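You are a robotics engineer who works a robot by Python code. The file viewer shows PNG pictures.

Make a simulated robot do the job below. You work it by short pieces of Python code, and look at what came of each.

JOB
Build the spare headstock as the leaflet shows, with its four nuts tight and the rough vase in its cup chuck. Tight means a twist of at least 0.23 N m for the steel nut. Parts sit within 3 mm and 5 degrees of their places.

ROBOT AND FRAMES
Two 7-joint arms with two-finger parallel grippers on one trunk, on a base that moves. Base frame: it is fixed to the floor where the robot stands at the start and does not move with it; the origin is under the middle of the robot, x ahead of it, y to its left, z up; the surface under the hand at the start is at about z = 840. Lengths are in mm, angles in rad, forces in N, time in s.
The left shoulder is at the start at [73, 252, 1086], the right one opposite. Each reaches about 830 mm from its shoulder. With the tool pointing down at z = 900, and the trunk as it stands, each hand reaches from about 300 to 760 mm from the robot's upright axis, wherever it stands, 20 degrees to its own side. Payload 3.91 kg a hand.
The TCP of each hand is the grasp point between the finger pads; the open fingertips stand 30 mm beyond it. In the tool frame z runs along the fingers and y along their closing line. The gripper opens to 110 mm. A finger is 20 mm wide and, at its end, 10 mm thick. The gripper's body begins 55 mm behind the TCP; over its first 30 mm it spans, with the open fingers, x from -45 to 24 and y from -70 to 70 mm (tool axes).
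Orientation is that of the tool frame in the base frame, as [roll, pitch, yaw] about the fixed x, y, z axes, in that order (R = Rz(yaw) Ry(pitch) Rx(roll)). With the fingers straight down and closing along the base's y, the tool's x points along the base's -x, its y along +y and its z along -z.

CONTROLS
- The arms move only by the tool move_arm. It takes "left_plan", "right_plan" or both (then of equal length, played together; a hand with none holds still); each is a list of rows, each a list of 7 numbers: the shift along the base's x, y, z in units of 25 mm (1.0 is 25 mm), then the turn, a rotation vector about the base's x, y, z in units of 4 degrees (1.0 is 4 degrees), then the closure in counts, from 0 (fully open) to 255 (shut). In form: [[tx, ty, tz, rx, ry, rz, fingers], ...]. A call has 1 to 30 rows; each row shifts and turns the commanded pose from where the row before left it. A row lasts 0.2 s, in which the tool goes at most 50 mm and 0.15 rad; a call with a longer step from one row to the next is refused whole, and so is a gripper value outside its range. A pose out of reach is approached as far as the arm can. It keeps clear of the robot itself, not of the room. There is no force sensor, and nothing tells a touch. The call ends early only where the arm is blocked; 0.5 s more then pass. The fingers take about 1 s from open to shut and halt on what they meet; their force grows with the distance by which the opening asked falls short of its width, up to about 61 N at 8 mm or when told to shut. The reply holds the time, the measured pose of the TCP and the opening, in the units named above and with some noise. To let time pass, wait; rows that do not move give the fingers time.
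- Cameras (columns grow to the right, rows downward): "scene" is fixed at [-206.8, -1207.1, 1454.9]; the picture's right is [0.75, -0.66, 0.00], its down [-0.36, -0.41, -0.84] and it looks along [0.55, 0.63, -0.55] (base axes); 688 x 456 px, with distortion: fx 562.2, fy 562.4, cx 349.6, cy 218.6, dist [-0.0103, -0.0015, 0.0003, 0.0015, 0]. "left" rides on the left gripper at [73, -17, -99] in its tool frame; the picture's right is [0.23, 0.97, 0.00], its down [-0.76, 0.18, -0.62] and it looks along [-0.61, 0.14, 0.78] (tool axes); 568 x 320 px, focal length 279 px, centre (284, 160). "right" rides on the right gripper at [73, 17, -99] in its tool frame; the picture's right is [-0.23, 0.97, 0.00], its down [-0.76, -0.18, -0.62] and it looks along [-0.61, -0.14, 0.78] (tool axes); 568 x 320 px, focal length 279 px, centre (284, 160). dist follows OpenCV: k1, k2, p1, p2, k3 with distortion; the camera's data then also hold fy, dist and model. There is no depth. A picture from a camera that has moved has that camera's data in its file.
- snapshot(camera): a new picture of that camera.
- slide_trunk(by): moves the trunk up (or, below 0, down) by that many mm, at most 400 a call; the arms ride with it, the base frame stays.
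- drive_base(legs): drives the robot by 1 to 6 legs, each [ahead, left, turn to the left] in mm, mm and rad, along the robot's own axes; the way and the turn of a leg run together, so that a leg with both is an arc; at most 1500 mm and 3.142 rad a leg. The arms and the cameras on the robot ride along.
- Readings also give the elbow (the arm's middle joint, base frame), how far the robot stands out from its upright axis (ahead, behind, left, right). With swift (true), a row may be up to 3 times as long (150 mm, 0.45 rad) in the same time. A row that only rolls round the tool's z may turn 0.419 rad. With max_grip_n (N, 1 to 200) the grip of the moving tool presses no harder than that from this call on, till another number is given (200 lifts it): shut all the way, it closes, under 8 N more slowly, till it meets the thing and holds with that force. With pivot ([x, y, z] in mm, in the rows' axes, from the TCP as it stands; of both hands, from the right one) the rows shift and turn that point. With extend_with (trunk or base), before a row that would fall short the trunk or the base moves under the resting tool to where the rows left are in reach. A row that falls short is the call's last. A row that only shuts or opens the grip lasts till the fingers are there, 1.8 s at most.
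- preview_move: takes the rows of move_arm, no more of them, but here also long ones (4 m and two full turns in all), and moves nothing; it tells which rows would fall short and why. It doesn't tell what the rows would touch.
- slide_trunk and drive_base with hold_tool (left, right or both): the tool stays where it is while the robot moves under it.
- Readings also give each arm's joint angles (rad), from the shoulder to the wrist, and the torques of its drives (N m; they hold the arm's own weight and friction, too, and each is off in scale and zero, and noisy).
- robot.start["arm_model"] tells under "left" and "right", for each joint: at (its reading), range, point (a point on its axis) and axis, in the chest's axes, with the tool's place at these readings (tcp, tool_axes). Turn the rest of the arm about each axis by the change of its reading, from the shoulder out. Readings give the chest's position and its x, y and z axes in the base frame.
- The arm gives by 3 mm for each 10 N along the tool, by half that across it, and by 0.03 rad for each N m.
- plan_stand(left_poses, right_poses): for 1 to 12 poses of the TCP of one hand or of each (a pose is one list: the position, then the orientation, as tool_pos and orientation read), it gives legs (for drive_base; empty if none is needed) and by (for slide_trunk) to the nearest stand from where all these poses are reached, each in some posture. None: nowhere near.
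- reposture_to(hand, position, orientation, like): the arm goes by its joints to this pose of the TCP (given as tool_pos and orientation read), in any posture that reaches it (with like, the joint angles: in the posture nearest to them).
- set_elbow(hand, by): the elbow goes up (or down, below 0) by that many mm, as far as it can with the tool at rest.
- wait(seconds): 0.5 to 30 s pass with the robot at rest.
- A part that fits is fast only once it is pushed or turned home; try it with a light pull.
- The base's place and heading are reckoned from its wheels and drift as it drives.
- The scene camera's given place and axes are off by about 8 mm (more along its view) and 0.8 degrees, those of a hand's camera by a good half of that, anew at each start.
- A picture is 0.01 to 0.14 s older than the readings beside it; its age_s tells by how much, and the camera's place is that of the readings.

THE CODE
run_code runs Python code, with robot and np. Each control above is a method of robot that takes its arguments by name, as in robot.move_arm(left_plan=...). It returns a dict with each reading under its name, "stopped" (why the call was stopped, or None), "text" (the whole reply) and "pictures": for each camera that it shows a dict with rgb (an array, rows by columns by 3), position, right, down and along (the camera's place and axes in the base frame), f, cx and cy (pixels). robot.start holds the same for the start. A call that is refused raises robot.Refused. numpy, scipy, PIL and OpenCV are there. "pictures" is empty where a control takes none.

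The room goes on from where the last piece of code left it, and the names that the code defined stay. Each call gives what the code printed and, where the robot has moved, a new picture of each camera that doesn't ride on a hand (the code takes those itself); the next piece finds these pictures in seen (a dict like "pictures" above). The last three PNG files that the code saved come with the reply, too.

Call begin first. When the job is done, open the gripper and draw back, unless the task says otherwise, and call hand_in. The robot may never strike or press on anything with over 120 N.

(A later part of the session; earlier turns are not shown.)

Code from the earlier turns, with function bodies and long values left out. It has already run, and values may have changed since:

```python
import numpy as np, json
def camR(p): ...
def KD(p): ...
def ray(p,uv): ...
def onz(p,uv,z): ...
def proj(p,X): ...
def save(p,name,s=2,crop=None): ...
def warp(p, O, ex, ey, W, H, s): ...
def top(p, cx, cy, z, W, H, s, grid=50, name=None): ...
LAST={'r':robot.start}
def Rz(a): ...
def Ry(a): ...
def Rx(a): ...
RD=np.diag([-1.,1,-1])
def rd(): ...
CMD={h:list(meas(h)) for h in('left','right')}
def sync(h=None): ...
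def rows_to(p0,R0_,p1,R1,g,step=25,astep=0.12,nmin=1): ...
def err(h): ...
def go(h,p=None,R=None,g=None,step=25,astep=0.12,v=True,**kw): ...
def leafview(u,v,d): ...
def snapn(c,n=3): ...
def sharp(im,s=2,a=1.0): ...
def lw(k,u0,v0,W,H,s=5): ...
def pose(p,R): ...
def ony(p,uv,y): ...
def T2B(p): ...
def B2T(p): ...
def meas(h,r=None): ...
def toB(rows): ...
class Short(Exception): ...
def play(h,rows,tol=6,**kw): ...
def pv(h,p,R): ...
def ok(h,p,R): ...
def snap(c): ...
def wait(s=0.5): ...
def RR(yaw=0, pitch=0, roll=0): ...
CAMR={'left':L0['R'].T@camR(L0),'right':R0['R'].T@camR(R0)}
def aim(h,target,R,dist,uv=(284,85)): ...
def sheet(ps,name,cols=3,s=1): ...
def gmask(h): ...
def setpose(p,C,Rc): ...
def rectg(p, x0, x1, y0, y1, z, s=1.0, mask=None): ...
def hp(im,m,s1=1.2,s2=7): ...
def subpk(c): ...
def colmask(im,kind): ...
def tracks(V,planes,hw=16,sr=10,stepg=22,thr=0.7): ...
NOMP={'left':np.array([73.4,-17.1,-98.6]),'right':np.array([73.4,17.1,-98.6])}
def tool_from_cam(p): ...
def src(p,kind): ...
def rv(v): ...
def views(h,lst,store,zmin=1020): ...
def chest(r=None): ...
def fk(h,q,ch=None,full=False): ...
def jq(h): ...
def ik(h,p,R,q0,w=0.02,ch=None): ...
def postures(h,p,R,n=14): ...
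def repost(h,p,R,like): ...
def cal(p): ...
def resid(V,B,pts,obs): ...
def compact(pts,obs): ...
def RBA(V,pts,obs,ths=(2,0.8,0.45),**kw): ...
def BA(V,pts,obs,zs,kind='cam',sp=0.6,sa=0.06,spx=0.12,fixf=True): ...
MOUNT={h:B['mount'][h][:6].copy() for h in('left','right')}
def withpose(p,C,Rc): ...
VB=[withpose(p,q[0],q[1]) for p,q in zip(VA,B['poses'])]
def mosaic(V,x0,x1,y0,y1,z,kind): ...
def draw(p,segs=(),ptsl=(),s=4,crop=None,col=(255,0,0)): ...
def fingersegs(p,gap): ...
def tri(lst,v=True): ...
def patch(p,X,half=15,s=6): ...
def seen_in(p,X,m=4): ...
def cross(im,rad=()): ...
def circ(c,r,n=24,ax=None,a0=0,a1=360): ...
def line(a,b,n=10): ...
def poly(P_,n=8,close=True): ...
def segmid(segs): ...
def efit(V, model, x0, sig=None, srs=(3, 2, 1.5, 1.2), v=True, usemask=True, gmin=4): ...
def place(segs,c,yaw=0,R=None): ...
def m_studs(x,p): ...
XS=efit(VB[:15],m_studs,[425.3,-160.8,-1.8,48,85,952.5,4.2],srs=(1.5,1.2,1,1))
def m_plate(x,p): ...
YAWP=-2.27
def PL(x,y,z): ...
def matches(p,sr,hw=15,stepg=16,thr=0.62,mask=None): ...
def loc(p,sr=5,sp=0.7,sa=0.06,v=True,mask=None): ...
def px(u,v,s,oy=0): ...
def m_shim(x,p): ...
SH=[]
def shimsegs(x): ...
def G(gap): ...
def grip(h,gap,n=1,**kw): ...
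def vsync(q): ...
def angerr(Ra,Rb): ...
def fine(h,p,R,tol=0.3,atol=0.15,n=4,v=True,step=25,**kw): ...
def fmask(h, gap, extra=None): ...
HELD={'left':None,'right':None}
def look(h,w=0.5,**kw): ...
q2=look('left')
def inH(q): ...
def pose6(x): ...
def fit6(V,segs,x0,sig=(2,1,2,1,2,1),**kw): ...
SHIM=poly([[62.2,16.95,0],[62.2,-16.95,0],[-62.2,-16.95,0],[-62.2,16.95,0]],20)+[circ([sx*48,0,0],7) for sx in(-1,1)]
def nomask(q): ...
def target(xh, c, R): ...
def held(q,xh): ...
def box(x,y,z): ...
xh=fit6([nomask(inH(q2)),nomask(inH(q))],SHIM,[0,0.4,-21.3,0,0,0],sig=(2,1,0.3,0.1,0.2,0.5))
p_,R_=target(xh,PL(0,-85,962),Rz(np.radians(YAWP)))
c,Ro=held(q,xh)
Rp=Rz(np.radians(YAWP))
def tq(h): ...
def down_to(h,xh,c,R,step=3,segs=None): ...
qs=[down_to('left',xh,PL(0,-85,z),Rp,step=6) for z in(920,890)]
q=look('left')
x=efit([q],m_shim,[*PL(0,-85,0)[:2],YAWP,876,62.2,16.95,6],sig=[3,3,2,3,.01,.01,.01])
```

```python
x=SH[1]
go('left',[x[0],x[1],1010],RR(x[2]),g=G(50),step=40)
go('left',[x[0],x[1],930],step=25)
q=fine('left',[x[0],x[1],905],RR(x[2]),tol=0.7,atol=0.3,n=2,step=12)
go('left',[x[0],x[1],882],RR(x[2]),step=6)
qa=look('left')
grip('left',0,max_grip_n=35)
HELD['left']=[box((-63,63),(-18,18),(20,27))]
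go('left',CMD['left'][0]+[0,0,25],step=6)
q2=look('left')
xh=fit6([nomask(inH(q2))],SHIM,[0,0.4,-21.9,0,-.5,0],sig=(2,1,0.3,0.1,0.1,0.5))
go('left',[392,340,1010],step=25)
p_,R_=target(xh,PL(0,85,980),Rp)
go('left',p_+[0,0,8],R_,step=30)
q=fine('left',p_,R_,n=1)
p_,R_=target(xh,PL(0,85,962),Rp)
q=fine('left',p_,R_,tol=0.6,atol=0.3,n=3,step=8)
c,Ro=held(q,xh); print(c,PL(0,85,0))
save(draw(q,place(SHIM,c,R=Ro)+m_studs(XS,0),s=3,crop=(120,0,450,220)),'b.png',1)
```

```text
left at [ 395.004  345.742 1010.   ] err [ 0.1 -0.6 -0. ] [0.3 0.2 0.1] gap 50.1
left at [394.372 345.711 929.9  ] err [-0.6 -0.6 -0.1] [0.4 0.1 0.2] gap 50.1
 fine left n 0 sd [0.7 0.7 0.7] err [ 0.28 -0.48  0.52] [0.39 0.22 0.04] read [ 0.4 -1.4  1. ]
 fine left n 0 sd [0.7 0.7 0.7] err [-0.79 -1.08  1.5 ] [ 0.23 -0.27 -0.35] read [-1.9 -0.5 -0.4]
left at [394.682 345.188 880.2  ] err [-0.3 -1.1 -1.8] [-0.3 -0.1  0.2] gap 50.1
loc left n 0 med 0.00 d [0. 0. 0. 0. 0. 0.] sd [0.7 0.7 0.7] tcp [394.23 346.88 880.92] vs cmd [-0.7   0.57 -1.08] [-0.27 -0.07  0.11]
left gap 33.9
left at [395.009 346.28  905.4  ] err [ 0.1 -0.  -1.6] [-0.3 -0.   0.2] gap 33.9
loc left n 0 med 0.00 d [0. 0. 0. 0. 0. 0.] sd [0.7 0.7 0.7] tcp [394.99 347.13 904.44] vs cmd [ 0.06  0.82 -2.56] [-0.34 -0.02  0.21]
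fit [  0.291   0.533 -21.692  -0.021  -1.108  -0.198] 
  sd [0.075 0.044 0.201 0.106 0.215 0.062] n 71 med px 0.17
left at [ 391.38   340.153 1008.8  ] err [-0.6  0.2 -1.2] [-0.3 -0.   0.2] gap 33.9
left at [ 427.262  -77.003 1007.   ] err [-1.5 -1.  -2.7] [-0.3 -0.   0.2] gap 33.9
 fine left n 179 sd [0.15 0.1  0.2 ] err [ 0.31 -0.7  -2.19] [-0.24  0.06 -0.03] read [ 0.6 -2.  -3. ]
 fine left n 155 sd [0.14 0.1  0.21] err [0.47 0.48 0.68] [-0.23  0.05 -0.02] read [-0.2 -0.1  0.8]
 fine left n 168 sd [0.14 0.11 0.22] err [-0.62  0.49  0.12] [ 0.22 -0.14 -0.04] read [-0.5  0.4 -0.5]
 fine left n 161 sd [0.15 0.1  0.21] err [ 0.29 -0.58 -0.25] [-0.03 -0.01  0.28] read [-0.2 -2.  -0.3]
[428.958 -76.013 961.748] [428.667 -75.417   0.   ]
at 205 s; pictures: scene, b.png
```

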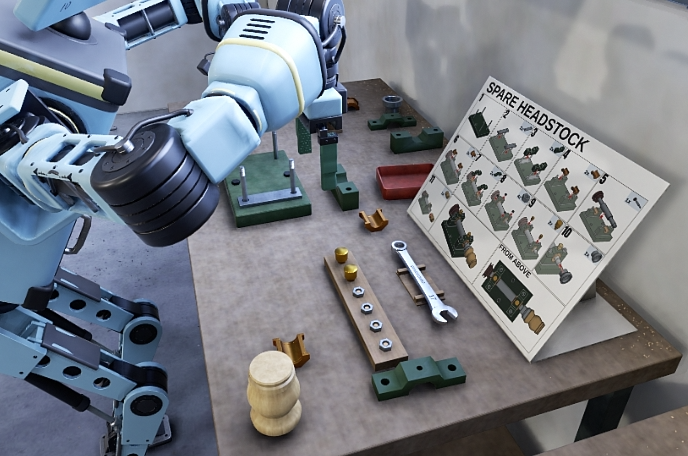

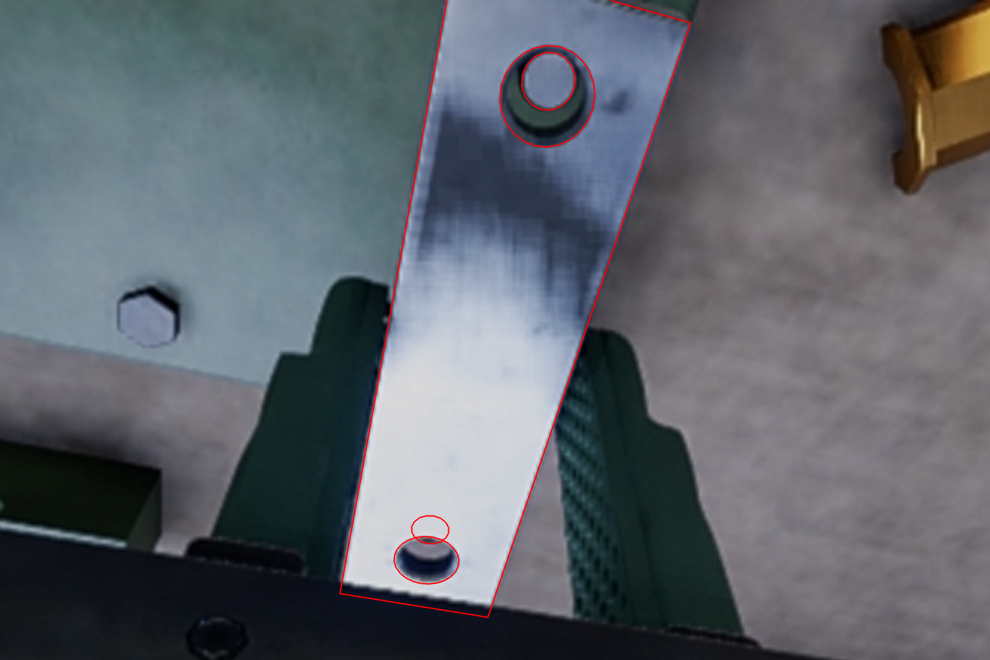

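```python
def vsync(q,gain=None):
    h=q['cam']; e=q['t']-CMD[h][0]; a=angerr(q['Rt'],CMD[h][1])
    if gain is None:
        e=np.sign(e)*np.maximum(abs(e)*0.5,abs(e)-0.6); a=np.sign(a)*np.maximum(abs(a)*0.4,abs(a)-0.25)
    else: e=e*gain; a=a*gain
    CMD[h]=[CMD[h][0]+e,rv(np.radians(a))@CMD[h][1]]
def lower(h,xh,c,R,zs,step=4,lag=2.2):
    qs=[]
    for z in zs:
        cc=np.array([c[0],c[1],z]); q=down_to(h,xh,cc,R,step=step); qs.append(q)
        if q['t'][2]-target(xh,cc,R)[0][2]>lag: print('LAG at',z); return qs,False
    return qs,True
CMD['left'][0]+=[-0.1,0.3,0.1]
qs,good=lower('left',xh,PL(0,85,0),Rp,[954,948,935,905,886,879.7])
if good:
    grip('left',48); HELD['left']=None
    go('left',CMD['left'][0]+[0,0,100],step=15)
    q=look('left'); vsync(q); qs.append(q)
    VK=[]
    for p_,R_ in [([530,-190,1010],RR(0,0)),([560,-130,1000],RR(-60,0))]:
        o=pv('left',p_,R_); print(o[:100])
        if o.startswith('every'): go('left',p_,R_,g=0,step=30); VK.append(look('left'))
    sheet([p['rgb'][:220] for p in VK],'b.png',1,2.5)
sheet([draw(q,s=2,crop=(120,0,450,220)) for q in qs[-4:]],'a.png',2)
```

```text
n 152 err [-0.31 -0.31 -0.23] [ 0.01  0.   -0.18] read [-1.4 -0.3 -1.2] tq [17.54  1.53  9.06 -1.95  0.23 -0.21  0.01] gap 33.9
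n 150 err [-0.03 -0.36  0.67] [-0.02  0.04 -0.18] read [-0.7 -0.8 -0.2] tq [17.59  1.54  9.12 -1.95  0.2  -0.28 -0.03] gap 33.9
n 130 err [ 0.24 -0.54  0.96] [-0.01  0.07 -0.17] read [-0.1 -1.1  0.3] tq [17.86  1.52  9.32 -1.7   0.19 -0.25 -0.06] gap 33.9
n 77 err [ 0.12 -0.56  0.53] [-0.03  0.05 -0.18] read [ 0.4 -0.9 -0.9] tq [17.66  1.35  9.24 -1.24  0.24 -0.28  0.05] gap 33.9
n 61 err [-0.32 -0.95  0.2 ] [-0.03  0.03 -0.16] read [-0.5  0.6 -1.7] tq [17.75  0.8   9.1  -1.12  0.19 -0.26 -0.01] gap 33.9
n 54 err [-0.18 -0.75  0.09] [-0.03  0.07 -0.19] read [-0.2 -1.5 -1.3] tq [17.67  1.27  9.31 -0.73  0.26 -0.21 -0.03] gap 33.9
left gap 47.8
left at [ 428.371  -75.715 1001.8  ] err [-0.4  0.2  0.4] [ 0.1  0.  -0.1] gap 47.8
loc left n 178 med 0.10 d [ 0.48  0.77  0.25  0.04 -0.02 -0.03] sd [0.14 0.1  0.2 ] tcp [ 429.31  -76.51 1002.95] vs cmd [ 0.53 -0.54  1.56] [-0.02  0.04 -0.16]
every row is in reach
left at [ 528.842 -192.055 1010.4  ] err [-1.2 -2.1  0.4] [0.2 0.1 0. ] gap 109.5
loc left n 126 med 0.16 d [-0.25  0.75  0.43 -0.12 -0.06 -0.08] sd [0.14 0.11 0.1 ] tcp [ 528.73 -190.79 1010.67] vs cmd [-1.27 -0.79  0.67] [ 0.11 -0.04 -0.12]
every row is in reach
left at [ 558.331 -132.029 1000.3  ] err [-1.7 -2.   0.3] [-0.3  0.1  2.4] gap 109.5
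loc left n 56 med 0.17 d [-0.98  1.01 -0.75 -0.    0.01 -0.11] sd [0.15 0.14 0.09] tcp [ 558.11 -133.12  999.63] vs cmd [-1.89 -3.12 -0.37] [-0.12  0.05  2.5 ]
at 222 s; pictures: scene, b.png, a.png
```

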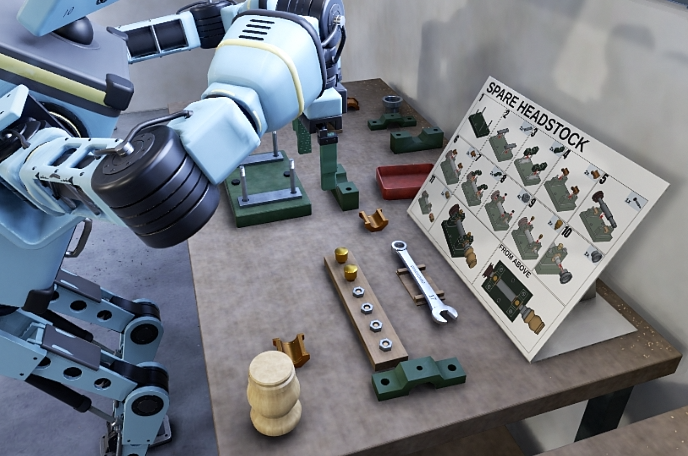

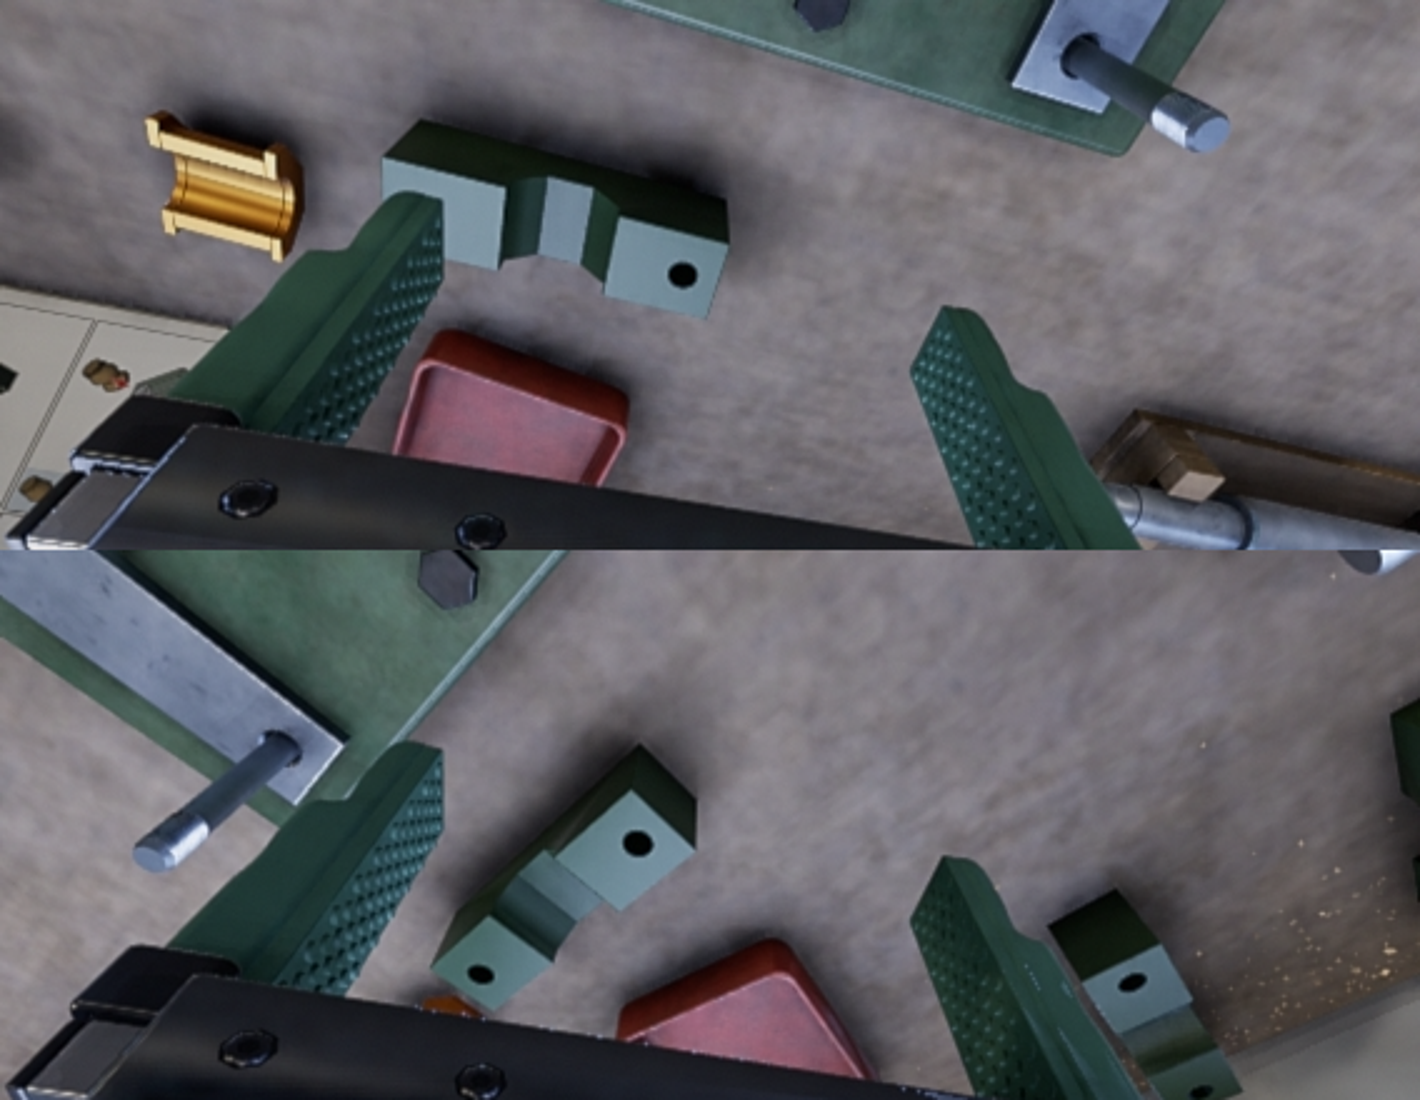

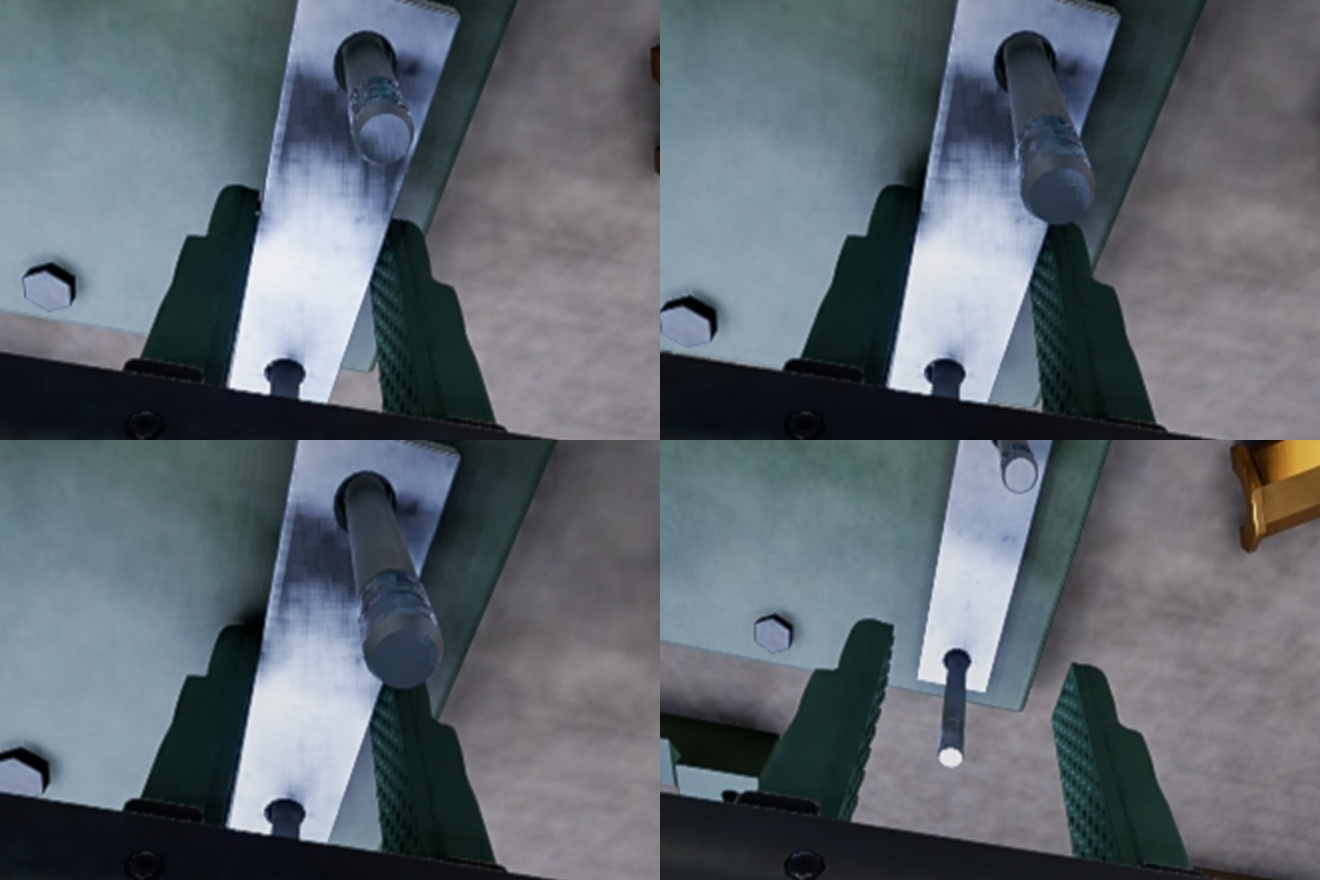

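```python
vsync(VK[1],1); print(jq('left'))
s=2.5
a=tri([(VK[0],px(729,243,s)),(VK[1],px(630,789,s,550))]); b=tri([(VK[0],px(384,158,s)),(VK[1],px(430,967,s,550))]); c=tri([(VK[0],px(707,317,s)),(VK[1],px(697,849,s,550))])
n1=tri([(VK[0],px(620,216,s)),(VK[1],px(555,859,s,550))]); n2=tri([(VK[0],px(505,187,s)),(VK[1],px(493,915,s,550))])
print(tri([(VK[0],px(725,199,s)),(VK[1],px(641,744,s,550))]))
def blocksegs(a=62,b=17,n=20,rh=5.5,f=8.3,d=20,bottom=True):
    s=poly([[a,b,0],[a,-b,0],[n,-b,0],[n,b,0]],8)+poly([[-a,b,0],[-a,-b,0],[-n,-b,0],[-n,b,0]],8)+[circ([sx*48,0,0],rh,16) for sx in(-1,1)]
    if bottom: s+=[line([sx*f,-b,-d],[sx*f,b,-d],6) for sx in(-1,1)]
    return s
def m_block(x,p): return place(blocksegs(*x[4:]),[x[0],x[1],x[3]],x[2])
cc=(b+c)/2; yaw=np.degrees(np.arctan2((a-b)[1],(a-b)[0]))
XB=efit(VK+[VB[0],VB[1],VB[11],VB[3]],m_block,[cc[0],cc[1],yaw,cc[2],62,17,20,5.5,8.3,20])
sheet([draw(VK[0],m_block(XB,0),s=7,crop=(135,35,310,140)),draw(VK[1],m_block(XB,0),s=7,crop=(135,70,310,190))],'a.png',1)
```

```text
[ 2.22   0.12  -1.393  1.239 -1.527  1.782 -3.004]
tri [ 562.395 -171.697  882.474] [[-0.0, 0.1], [-0.0, -0.1]]
tri [ 557.831 -293.526  883.167] [[0.1, -0.2], [0.1, 0.2]]
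tri [ 596.237 -172.296  881.52 ] [[-0.1, 0.2], [-0.1, -0.2]]
tri [ 561.103 -212.636  883.273] [[-0.3, 0.5], [-0.2, -0.5]]
tri [ 561.029 -253.984  879.655] [[-0.2, 0.4], [-0.1, -0.3]]
tri [ 563.518 -172.106  840.058] [[-0.1, 0.1], [-0.1, -0.1]]
[ 563.518 -172.106  840.058]
fit [ 577.174 -233.928   87.728  882.362   61.458   16.905   20.191    5.428    8.665   19.193] 
  sd [0.077 0.043 0.049 0.103 0.078 0.054 0.066 0.046 0.065 0.218] n 514 med px 0.15
at 222 s; pictures: a.png
```

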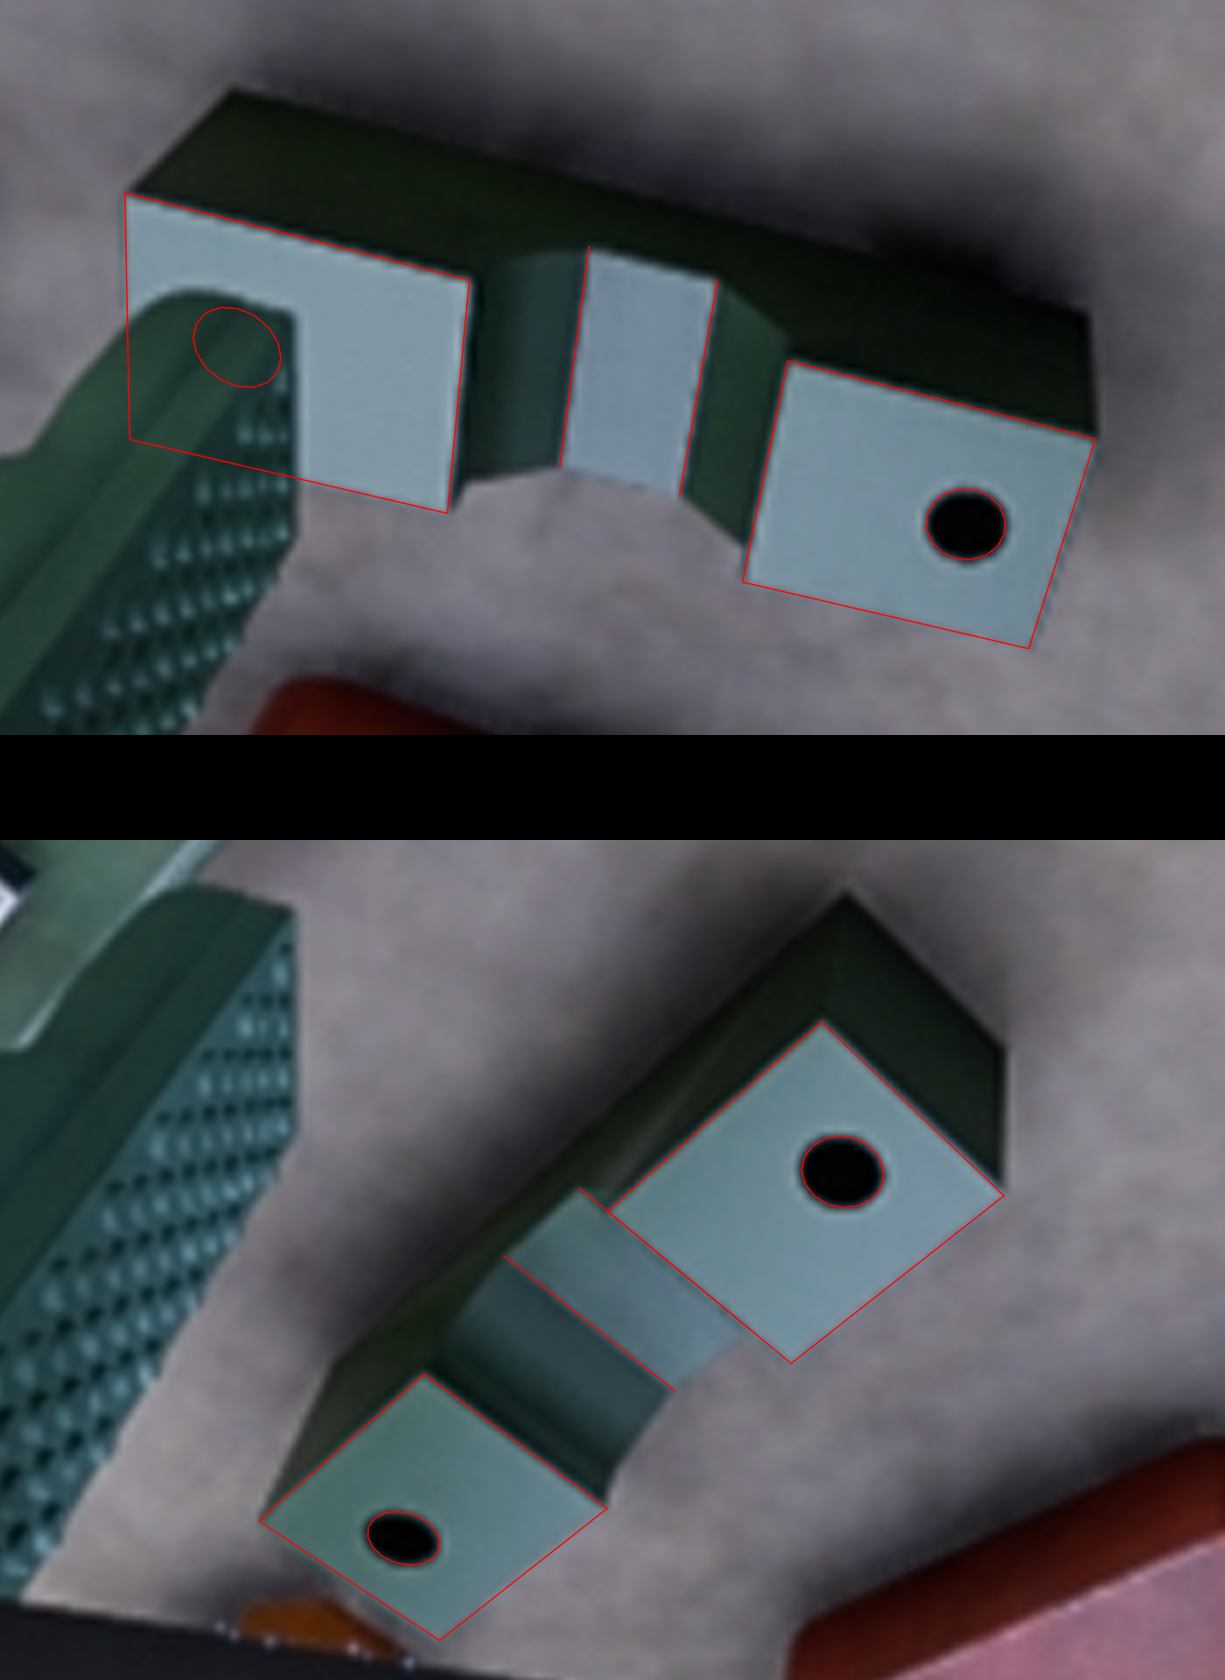

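```python
BLK=blocksegs(61.5,16.9,20.2,5.43,8.6,19.3)
go('left',[520,-130,1020],RR(0),step=30)
print(pv('left',[577,-234,1000],RR(87.7)))
print(pv('left',[577,-234,873],RR(87.7)))
print(pv('right',[577,-234,873],RR(-92.3)))
print(pv('right',[577,-234,873],RR(87.7)))
print(jq('right'))
```

```text
left at [ 519.856 -129.898 1019.8  ] err [-0.1  0.1 -0.2] [ 0.1  0.4 -0.3] gap 109.5
left hand would fall short: row 7 (row 7: the arm would meet the robot's body; short by 8.0 mm and 0.105 rad; no clear posture reaches the last pose from here; it does with the base 100.0 mm ahead and 0.0 to the left; it does with the tool turned by [-0.105, -0.244, 0.0] rad about the base axes; with extend_with the robot looks for a place from which the rows are in reach)
every row is in reach
every row is in reach
every row is in reach
[ 2.601  1.093 -1.625  1.854  1.904 -1.873  0.803]
at 224 s; pictures: scene
```

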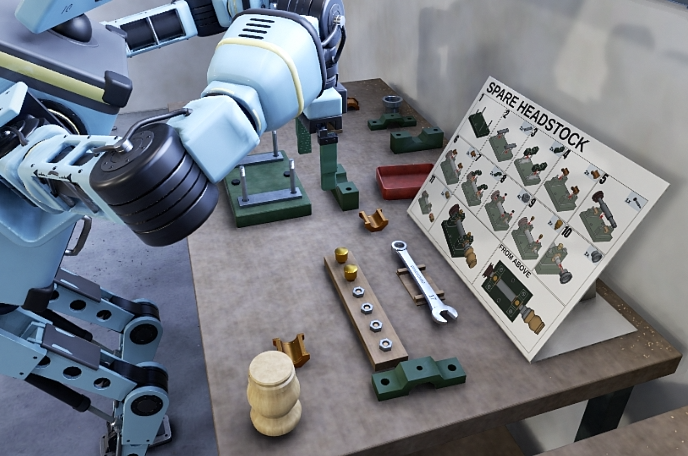

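```python
go('left',[450,130,1050],RR(0),step=40)
Rg=RR(XB[2])
go('right',[XB[0],XB[1],1020],Rg,g=G(56),step=35)
q=fine('right',[XB[0],XB[1],930],Rg,n=1,step=20)
q=fine('right',[XB[0],XB[1],895],Rg,n=1,step=12)
go('right',[XB[0],XB[1],873.5],Rg,step=6)
qa=look('right')
grip('right',0,max_grip_n=200)
HELD['right']=[box((-63,63),(-18,18),(-10,33))]
qb=look('right')
go('right',CMD['right'][0]+[0,0,25],step=5)
q2=look('right')
H=qb['Rt']@RD; x0=np.r_[H.T@(np.array([XB[0],XB[1],XB[3]])-qb['t']),0,0,0]; print(x0)
xh=fit6([nomask(inH(q2))],BLK,x0,sig=(2,1,0.4,0.1,0.3,0.5))
sheet([draw(qb,m_block(XB,0),s=3,crop=(120,0,450,230)),draw(inH(q2),place(BLK,xh[:3],R=pose6(xh)[1]),s=3,crop=(120,0,450,230))],'a.png',2)
```

```text
left at [ 449.9  130.1 1050.2] err [-0.1  0.1  0.2] [ 0.1  0.2 -0.4] gap 109.5
right at [ 577.196 -234.867 1018.8  ] err [ 0.  -0.9 -1.2] [0.2 0.3 0.1] gap 56.5
 fine right n 30 sd [0.18 0.18 0.19] err [ 1.2  -0.6   0.73] [-0.03 -0.13 -0.06] read [ 0.4 -1.   0.1]
BIG ERR (array([-0.501, -1.248, 17.8  ]), array([ 0.201,  0.714, -0.03 ]))
Traceback (most recent call last):
  File "code38", line 6, in <module>
    q=fine('right',[XB[0],XB[1],895],Rg,n=1,step=12)
  File "code27", line 11, in fine
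    go(h,p,R,v=False,step=step); q=look(h,v=False,**kw)
    ~~^^^^^^^^^^^^^^^^^^^^^^^^^
  File "code4", line 41, in go
    r=play(h,rows_to(CMD[h][0],CMD[h][1],p,R,g,step,astep),**kw)
  File "code12", line 29, in play
    print('BIG ERR',e); sync(h); raise Short(str(e))
                                 ^^^^^^^^^^^^^^^^^^^
Short: (array([-0.501, -1.248, 17.8  ]), array([ 0.201,  0.714, -0.03 ]))
at 232 s; pictures: scene
```

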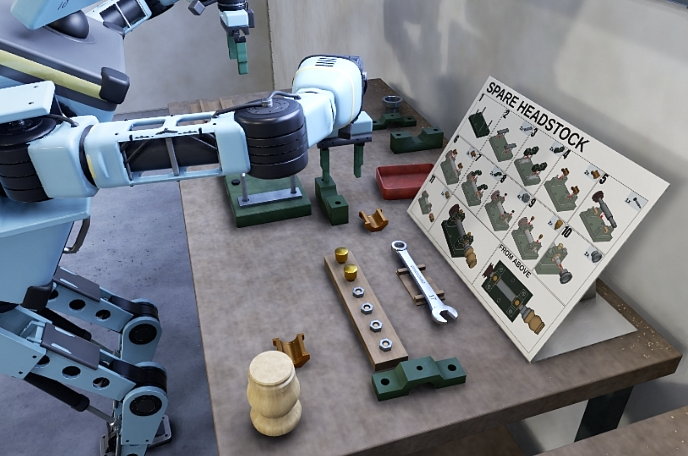

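```python
print(LAST['r']['text'])
qc=look('right',w=0)
qprev=q
go('right',CMD['right'][0]+[0,0,30],step=10)
q=look('right')
sheet([draw(p,m_block(XB,0),s=2,crop=(0,0,568,240)) for p in(qprev,qc,q)],'a.png',1)
save(snap('scene'),'b.png',4,crop=(270,120,420,250))
```

```text
time: 232.3
left_tool_pos: [464.2, -41.3, 1051.9]
left_orientation: [3.138, -0.002, 2.764]
left_finger_gap: 109.5
left_joint angles: [2.335, 0.955, -1.391, 1.962, -1.293, 1.859, -2.08]
left_joint torques: [14.07, -0.24, 7.68, -1.95, 0.22, -0.2, -0.04]
left_elbow: [396.6, 244.5, 1146.3]
right_tool_pos: [452.6, -427.8, 912.8]
right_orientation: [3.129, 0.003, -1.981]
right_finger_gap: 56.2
right_joint angles: [2.166, 0.361, -1.644, 1.37, 1.653, -1.539, -0.532]
right_joint torques: [4.13, -2.7, -0.89, 1.41, 0.05, 0.92, -0.01]
right_elbow: [188.5, -586.9, 1107.6]
right joints allow a turn about the tool's z of: [3.491, -2.443]
trunk travel left (down, up): [-354.0, 160.0]
robot x, y, heading: [-48.1, -127.5, -0.38]
stands out: [637.0, 306.0, 577.0, 411.0]
chest position: [0.1, -144.2, 1101.1]
chest axes: [[0.8029, -0.3174, -0.5045], [0.3676, 0.93, 0.0], [0.4692, -0.1854, 0.8634]]
loc right n 16 med 0.50 d [-0.26 -1.29  0.47  0.02 -0.    0.03] sd [0.2  0.15 0.15] tcp [ 577.89 -234.13  912.31] vs cmd [ 1.21  1.05 -0.49] [-0.23 -0.16  0.03]
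BIG ERR (array([ -0.616,  -0.346, -18.2  ]), array([-0.254, -0.621, -0.001]))
Traceback (most recent call last):
  File "code39", line 5, in <module>
    go('right',CMD['right'][0]+[0,0,30],step=10)
    ~~^^^^^^^^^^^^^^^^^^^^^^^^^^^^^^^^^^^^^^^^^^
  File "code4", line 41, in go
    r=play(h,rows_to(CMD[h][0],CMD[h][1],p,R,g,step,astep),**kw)
  File "code12", line 29, in play
    print('BIG ERR',e); sync(h); raise Short(str(e))
                                 ^^^^^^^^^^^^^^^^^^^
Short: (array([ -0.616,  -0.346, -18.2  ]), array([-0.254, -0.621, -0.001]))
at 233 s; pictures: scene
```

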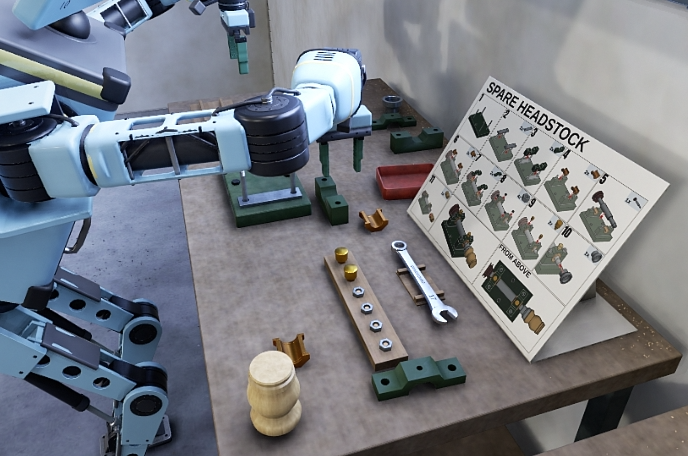

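```python
go('right',CMD['right'][0]+[0,0,30],step=10)
q=look('right')
sheet([draw(p,m_block(XB,0),s=2,crop=(0,0,568,240)) for p in(qprev,qc,q)],'a.png',1)
save(snap('scene'),'b.png',4,crop=(270,120,420,250))
```

```text
right at [ 576.326 -234.56   953.5  ] err [ 0.3  1.  -1.1] [-0.  -0.1  0. ] gap 56.2
loc right n 44 med 0.28 d [ 0.48 -0.23 -1.24  0.12 -0.05  0.  ] sd [0.19 0.18 0.18] tcp [ 577.3  -233.    953.99] vs cmd [ 1.24  2.53 -0.61] [-0.06 -0.2   0.  ]
at 235 s; pictures: scene, a.png, b.png
```

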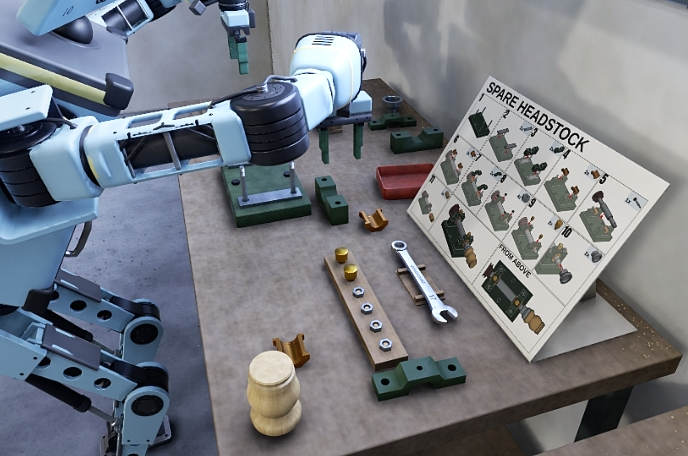

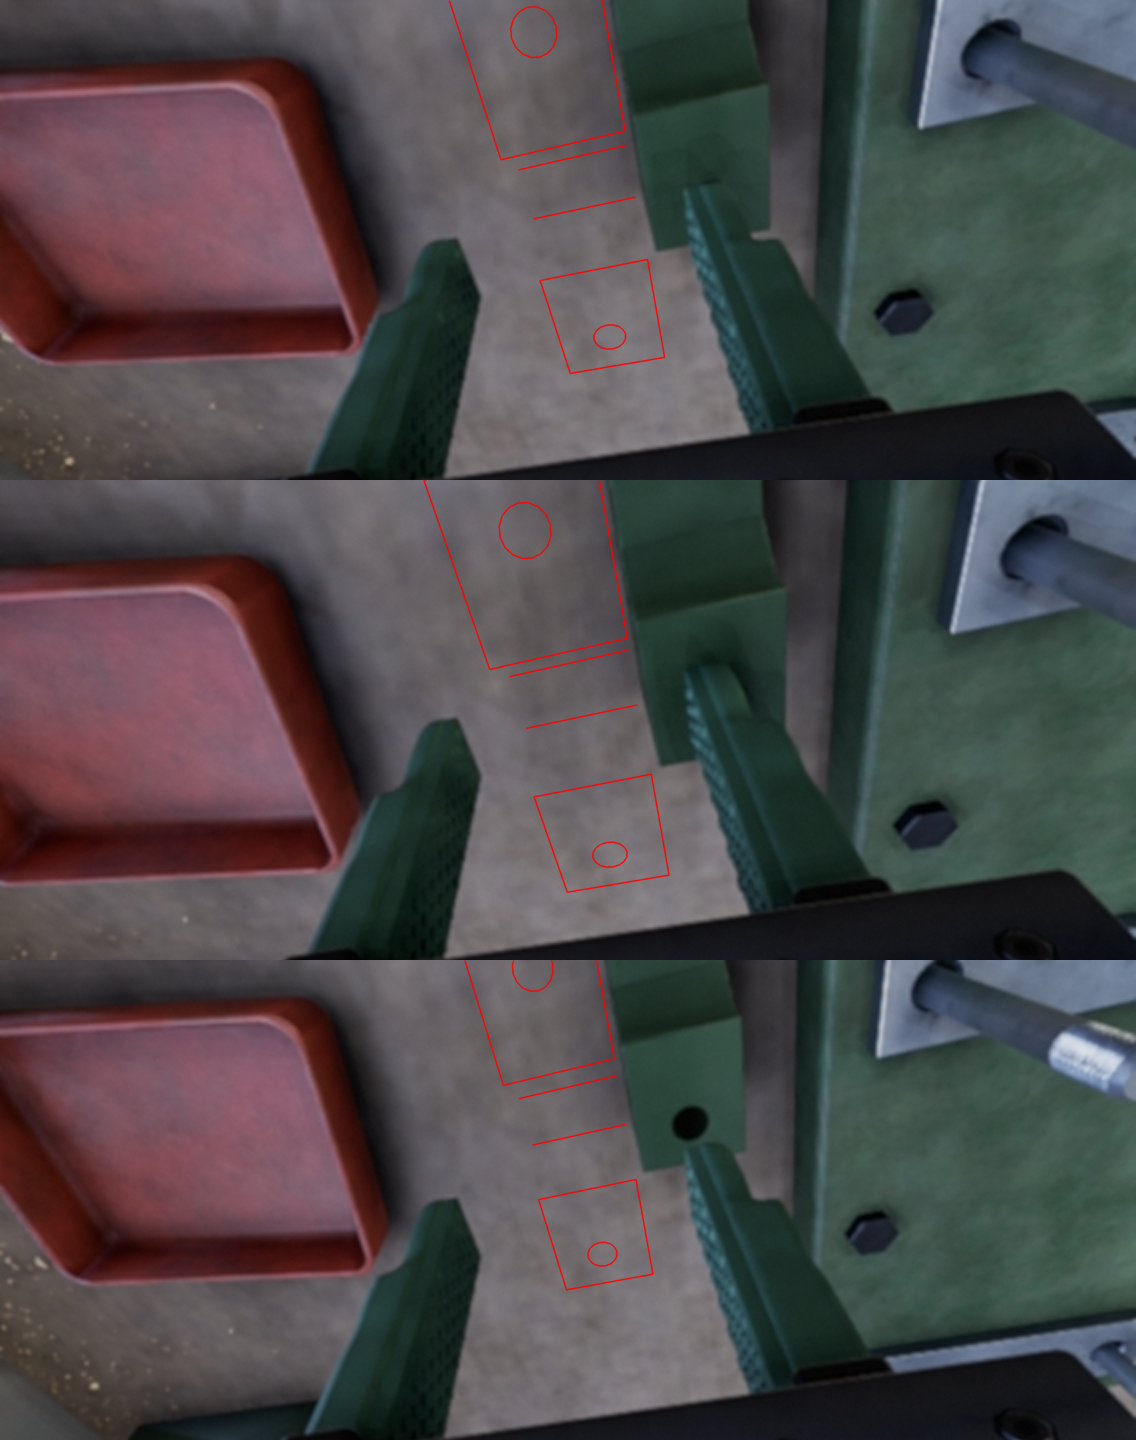

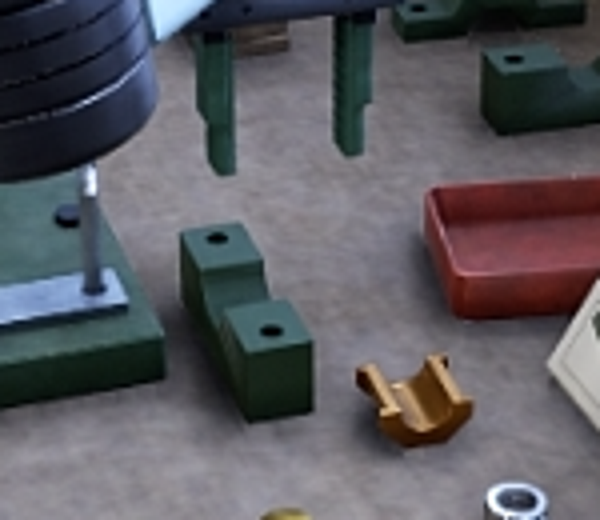

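```python
vsync(q,1)
for h,uvs,s in(('left',[(195,427),(1170,577),(65,580),(1262,731)],2.5),('right',[(1072,391),(130,525)],2)):
    mm=MOUNT[h]; p={'position':NOMP[h]+mm[:3],'f':279.3,'cx':284.,'cy':160.}; p['right'],p['down'],p['along']=(CAMR[h]@rv(np.radians(mm[3:]))).T
    print(h,[onz(p,px(u,v,s),-55) for u,v in uvs])
hole=onz(q,px(690,1123,2,960),882.4); print(hole)
go('right',[545,-300,1000],Rg,step=25); q3=look('right')
def m_pose(segs): return lambda x,p: place(segs,[x[0],x[1],x[3]],x[2])
XB=efit([q,q3],m_pose(BLK),[hole[0]-1.9,hole[1]-48,87.7,882.4],sig=[3,3,3,0.2],srs=(4,3,2,1.5))
save(draw(q3,m_pose(BLK)(XB,0),s=2.5),'a.png',1)
print(PL(48,-85,952))
```

```text
left [array([ 20.516, -55.727, -55.   ]), array([ 21.413,  57.937, -55.   ]), array([-10.672, -77.2  , -55.   ]), array([-10.703,  98.138, -55.   ])]
right [array([ 20.403,  57.528, -55.   ]), array([ 21.234, -56.356, -55.   ])]
[ 540.774 -227.826  882.4  ]
right at [ 544.397 -302.398 1000.7  ] err [-0.6 -2.4  0.7] [0.1 0.3 0.1] gap 56.2
loc right n 50 med 0.20 d [-0.32  0.89 -0.6   0.27 -0.1  -0.01] sd [0.17 0.21 0.24] tcp [ 545.09 -301.   1000.19] vs cmd [ 0.09 -1.    0.19] [ 0.26  0.18 -0.07]
fit [ 538.919 -275.941   87.637  882.479] 
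  sd [0.05  0.092 0.064 0.175] n 144 med px 0.2
[ 469.896 -247.185  952.   ]
at 237 s; pictures: scene, a.png
```

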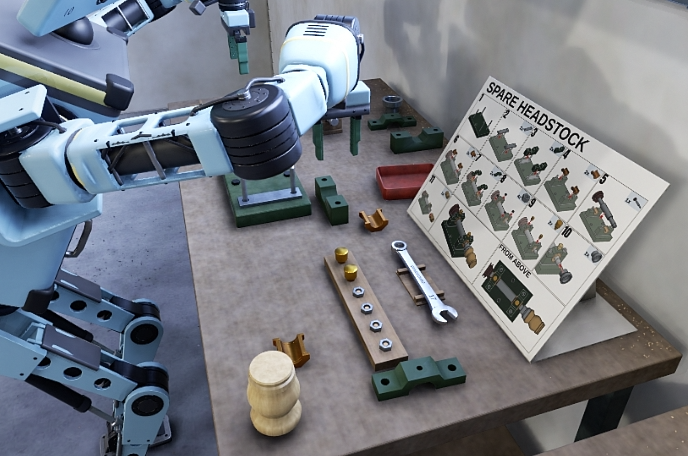

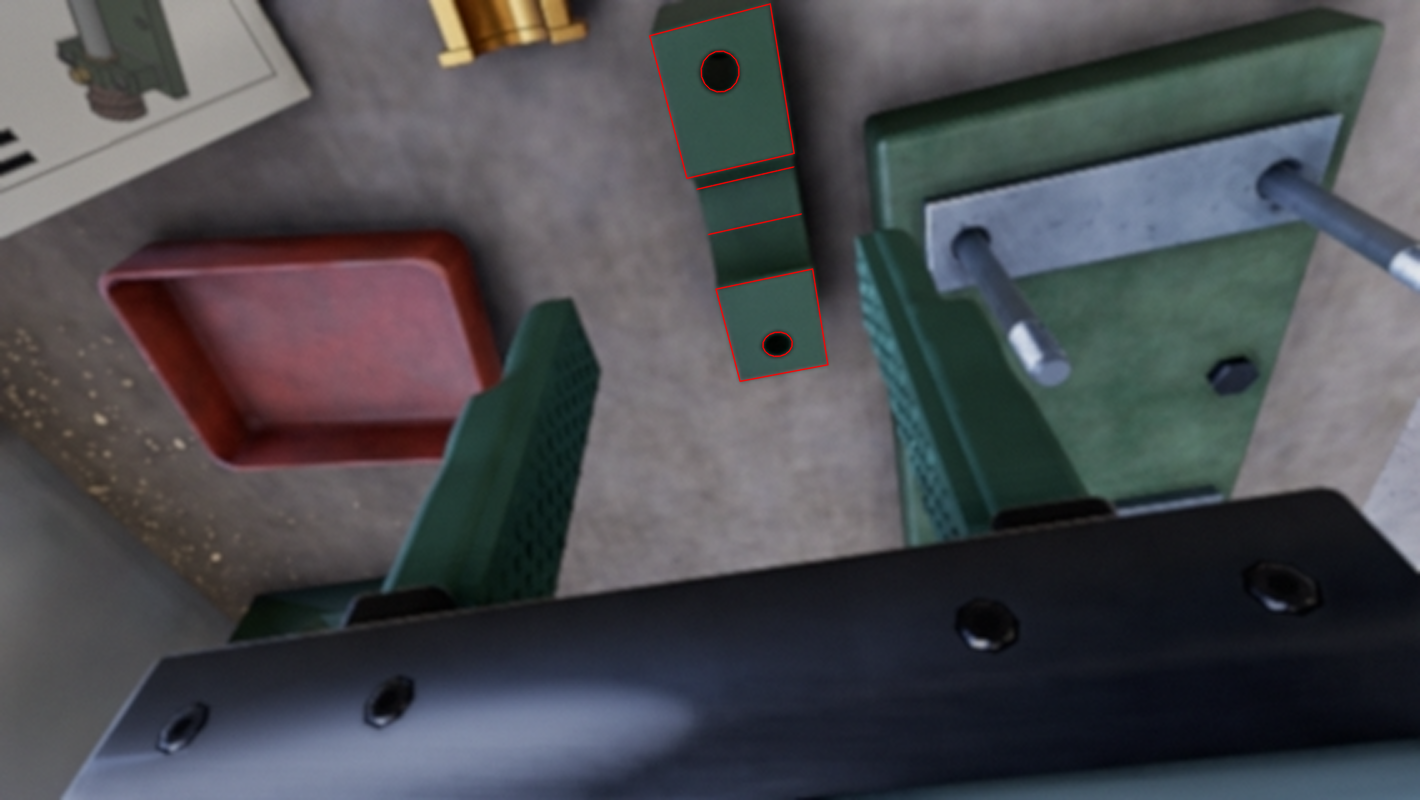

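```python
def check(q,segs,X,sig=(2,2,2,0.2),tol=1.5,nmin=25,srs=(3,2,1.5)):
    import io,contextlib
    b=io.StringIO()
    with contextlib.redirect_stdout(b): Xn=efit([q],m_pose(segs),X[:4],sig=sig,srs=srs)
    t=b.getvalue(); n=int(t.split(' n ')[1].split()[0]); med=float(t.split('med px')[1])
    good=n>=nmin and med<0.4 and abs(Xn-X[:4]).max()<tol
    print(' check',Xn,'n',n,'med',med,'OK' if good else 'BAD')
    if not good: save(draw(q,m_pose(segs)(X,0),s=2.5),'bad.png',1); raise Short('part not where expected')
    return Xn
Rg=RR(XB[2]-180)
go('right',[545,-290,1010],RR(0),g=G(50),step=25,astep=0.14)
print(pv('right',[XB[0],XB[1],1000],Rg))
go('right',[XB[0],XB[1],1000],Rg,astep=0.14)
q=fine('right',[XB[0],XB[1],925],Rg,n=2,tol=0.8,atol=0.4,step=15)
check(q,BLK,XB)
q=fine('right',[XB[0],XB[1],903],Rg,n=1,step=8)
check(q,BLK,XB)
go('right',[XB[0],XB[1],875],Rg,step=6)
qa=look('right')
grip('right',0,max_grip_n=200)
HELD['right']=[box((-63,63),(-18,18),(-10,35))]
qb=look('right')
go('right',CMD['right'][0]+[0,0,25],step=5)
q2=look('right')
H=qb['Rt']@RD; x0=np.r_[H.T@(np.array([XB[0],XB[1],XB[3]])-qb['t']),0,0,0]; print(x0)
xh=fit6([nomask(inH(q2))],BLK,x0,sig=(2,1,0.4,0.1,0.3,0.5))
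sheet([draw(qb,m_pose(BLK)(XB,0),s=3,crop=(120,0,450,230)),draw(inH(q2),place(BLK,xh[:3],R=pose6(xh)[1]),s=3,crop=(120,0,450,230))],'a.png',2)
```

```text
right at [ 544.303 -291.923 1010.3  ] err [-0.7 -1.9  0.3] [ 0.1 -0.1 -0.1] gap 50.6
every row is in reach
right at [ 539.628 -279.042 1000.1  ] err [ 0.7 -3.1  0.1] [-0.1  0.  -0.1] gap 50.6
 fine right n 39 sd [0.16 0.17 0.15] err [ 0.11 -1.32  2.1 ] [-0.14  0.15  0.07] read [ 0.6 -2.6  2.2]
 fine right n 38 sd [0.18 0.15 0.17] err [-0.93 -0.92  0.18] [-0.13  0.15  0.09] read [-1.4 -1.  -0.2]
 check [ 538.922 -276.754   87.705  882.031] n 88 med 0.15 OK
 fine right n 13 sd [0.22 0.13 0.15] err [-0.27 -1.39  0.2 ] [ 0.22 -0.42 -0.07] read [ 0.2 -1.7  0.2]
 check [ 539.147 -277.133   87.603  881.823] n 81 med 0.19 OK
right at [ 539.434 -276.328  874.1  ] err [ 0.5 -0.4 -0.9] [-0.1 -0.1  0. ] gap 50.6
loc right n 4 med 0.31 d [ 0.69 -0.83  0.23 -0.   -0.   -0.02] sd [0.51 0.74 0.7 ] tcp [ 538.92 -276.01  874.35] vs cmd [-0.   -0.07 -0.65] [ 0.04 -0.08 -0.06]
right gap 33.9
loc right n 7 med 0.26 d [ 0.65 -0.91  0.04 -0.   -0.03 -0.02] sd [0.21 0.14 0.15] tcp [ 538.72 -276.13  874.28] vs cmd [-0.2  -0.19 -0.72] [ 0.03 -0.07 -0.06]
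right at [ 541.122 -276.532  898.9  ] err [ 2.2 -0.6 -1.1] [-0.  -0.1  0. ] gap 33.9
loc right n 15 med 0.27 d [-0.61 -0.78 -0.56 -0.01  0.07 -0.01] sd [0.26 0.15 0.18] tcp [ 539.62 -276.02  899.33] vs cmd [ 0.7  -0.08 -0.67] [-0.03 -0.03 -0.09]
[-0.204  0.197  8.201  0.     0.     0.   ]
fit [ 0.227  0.668  8.132 -0.019 -1.549  0.851] 
  sd [0.067 0.087 0.179 0.105 0.274 0.123] n 46 med px 0.24
at 252 s; pictures: scene, a.png
```

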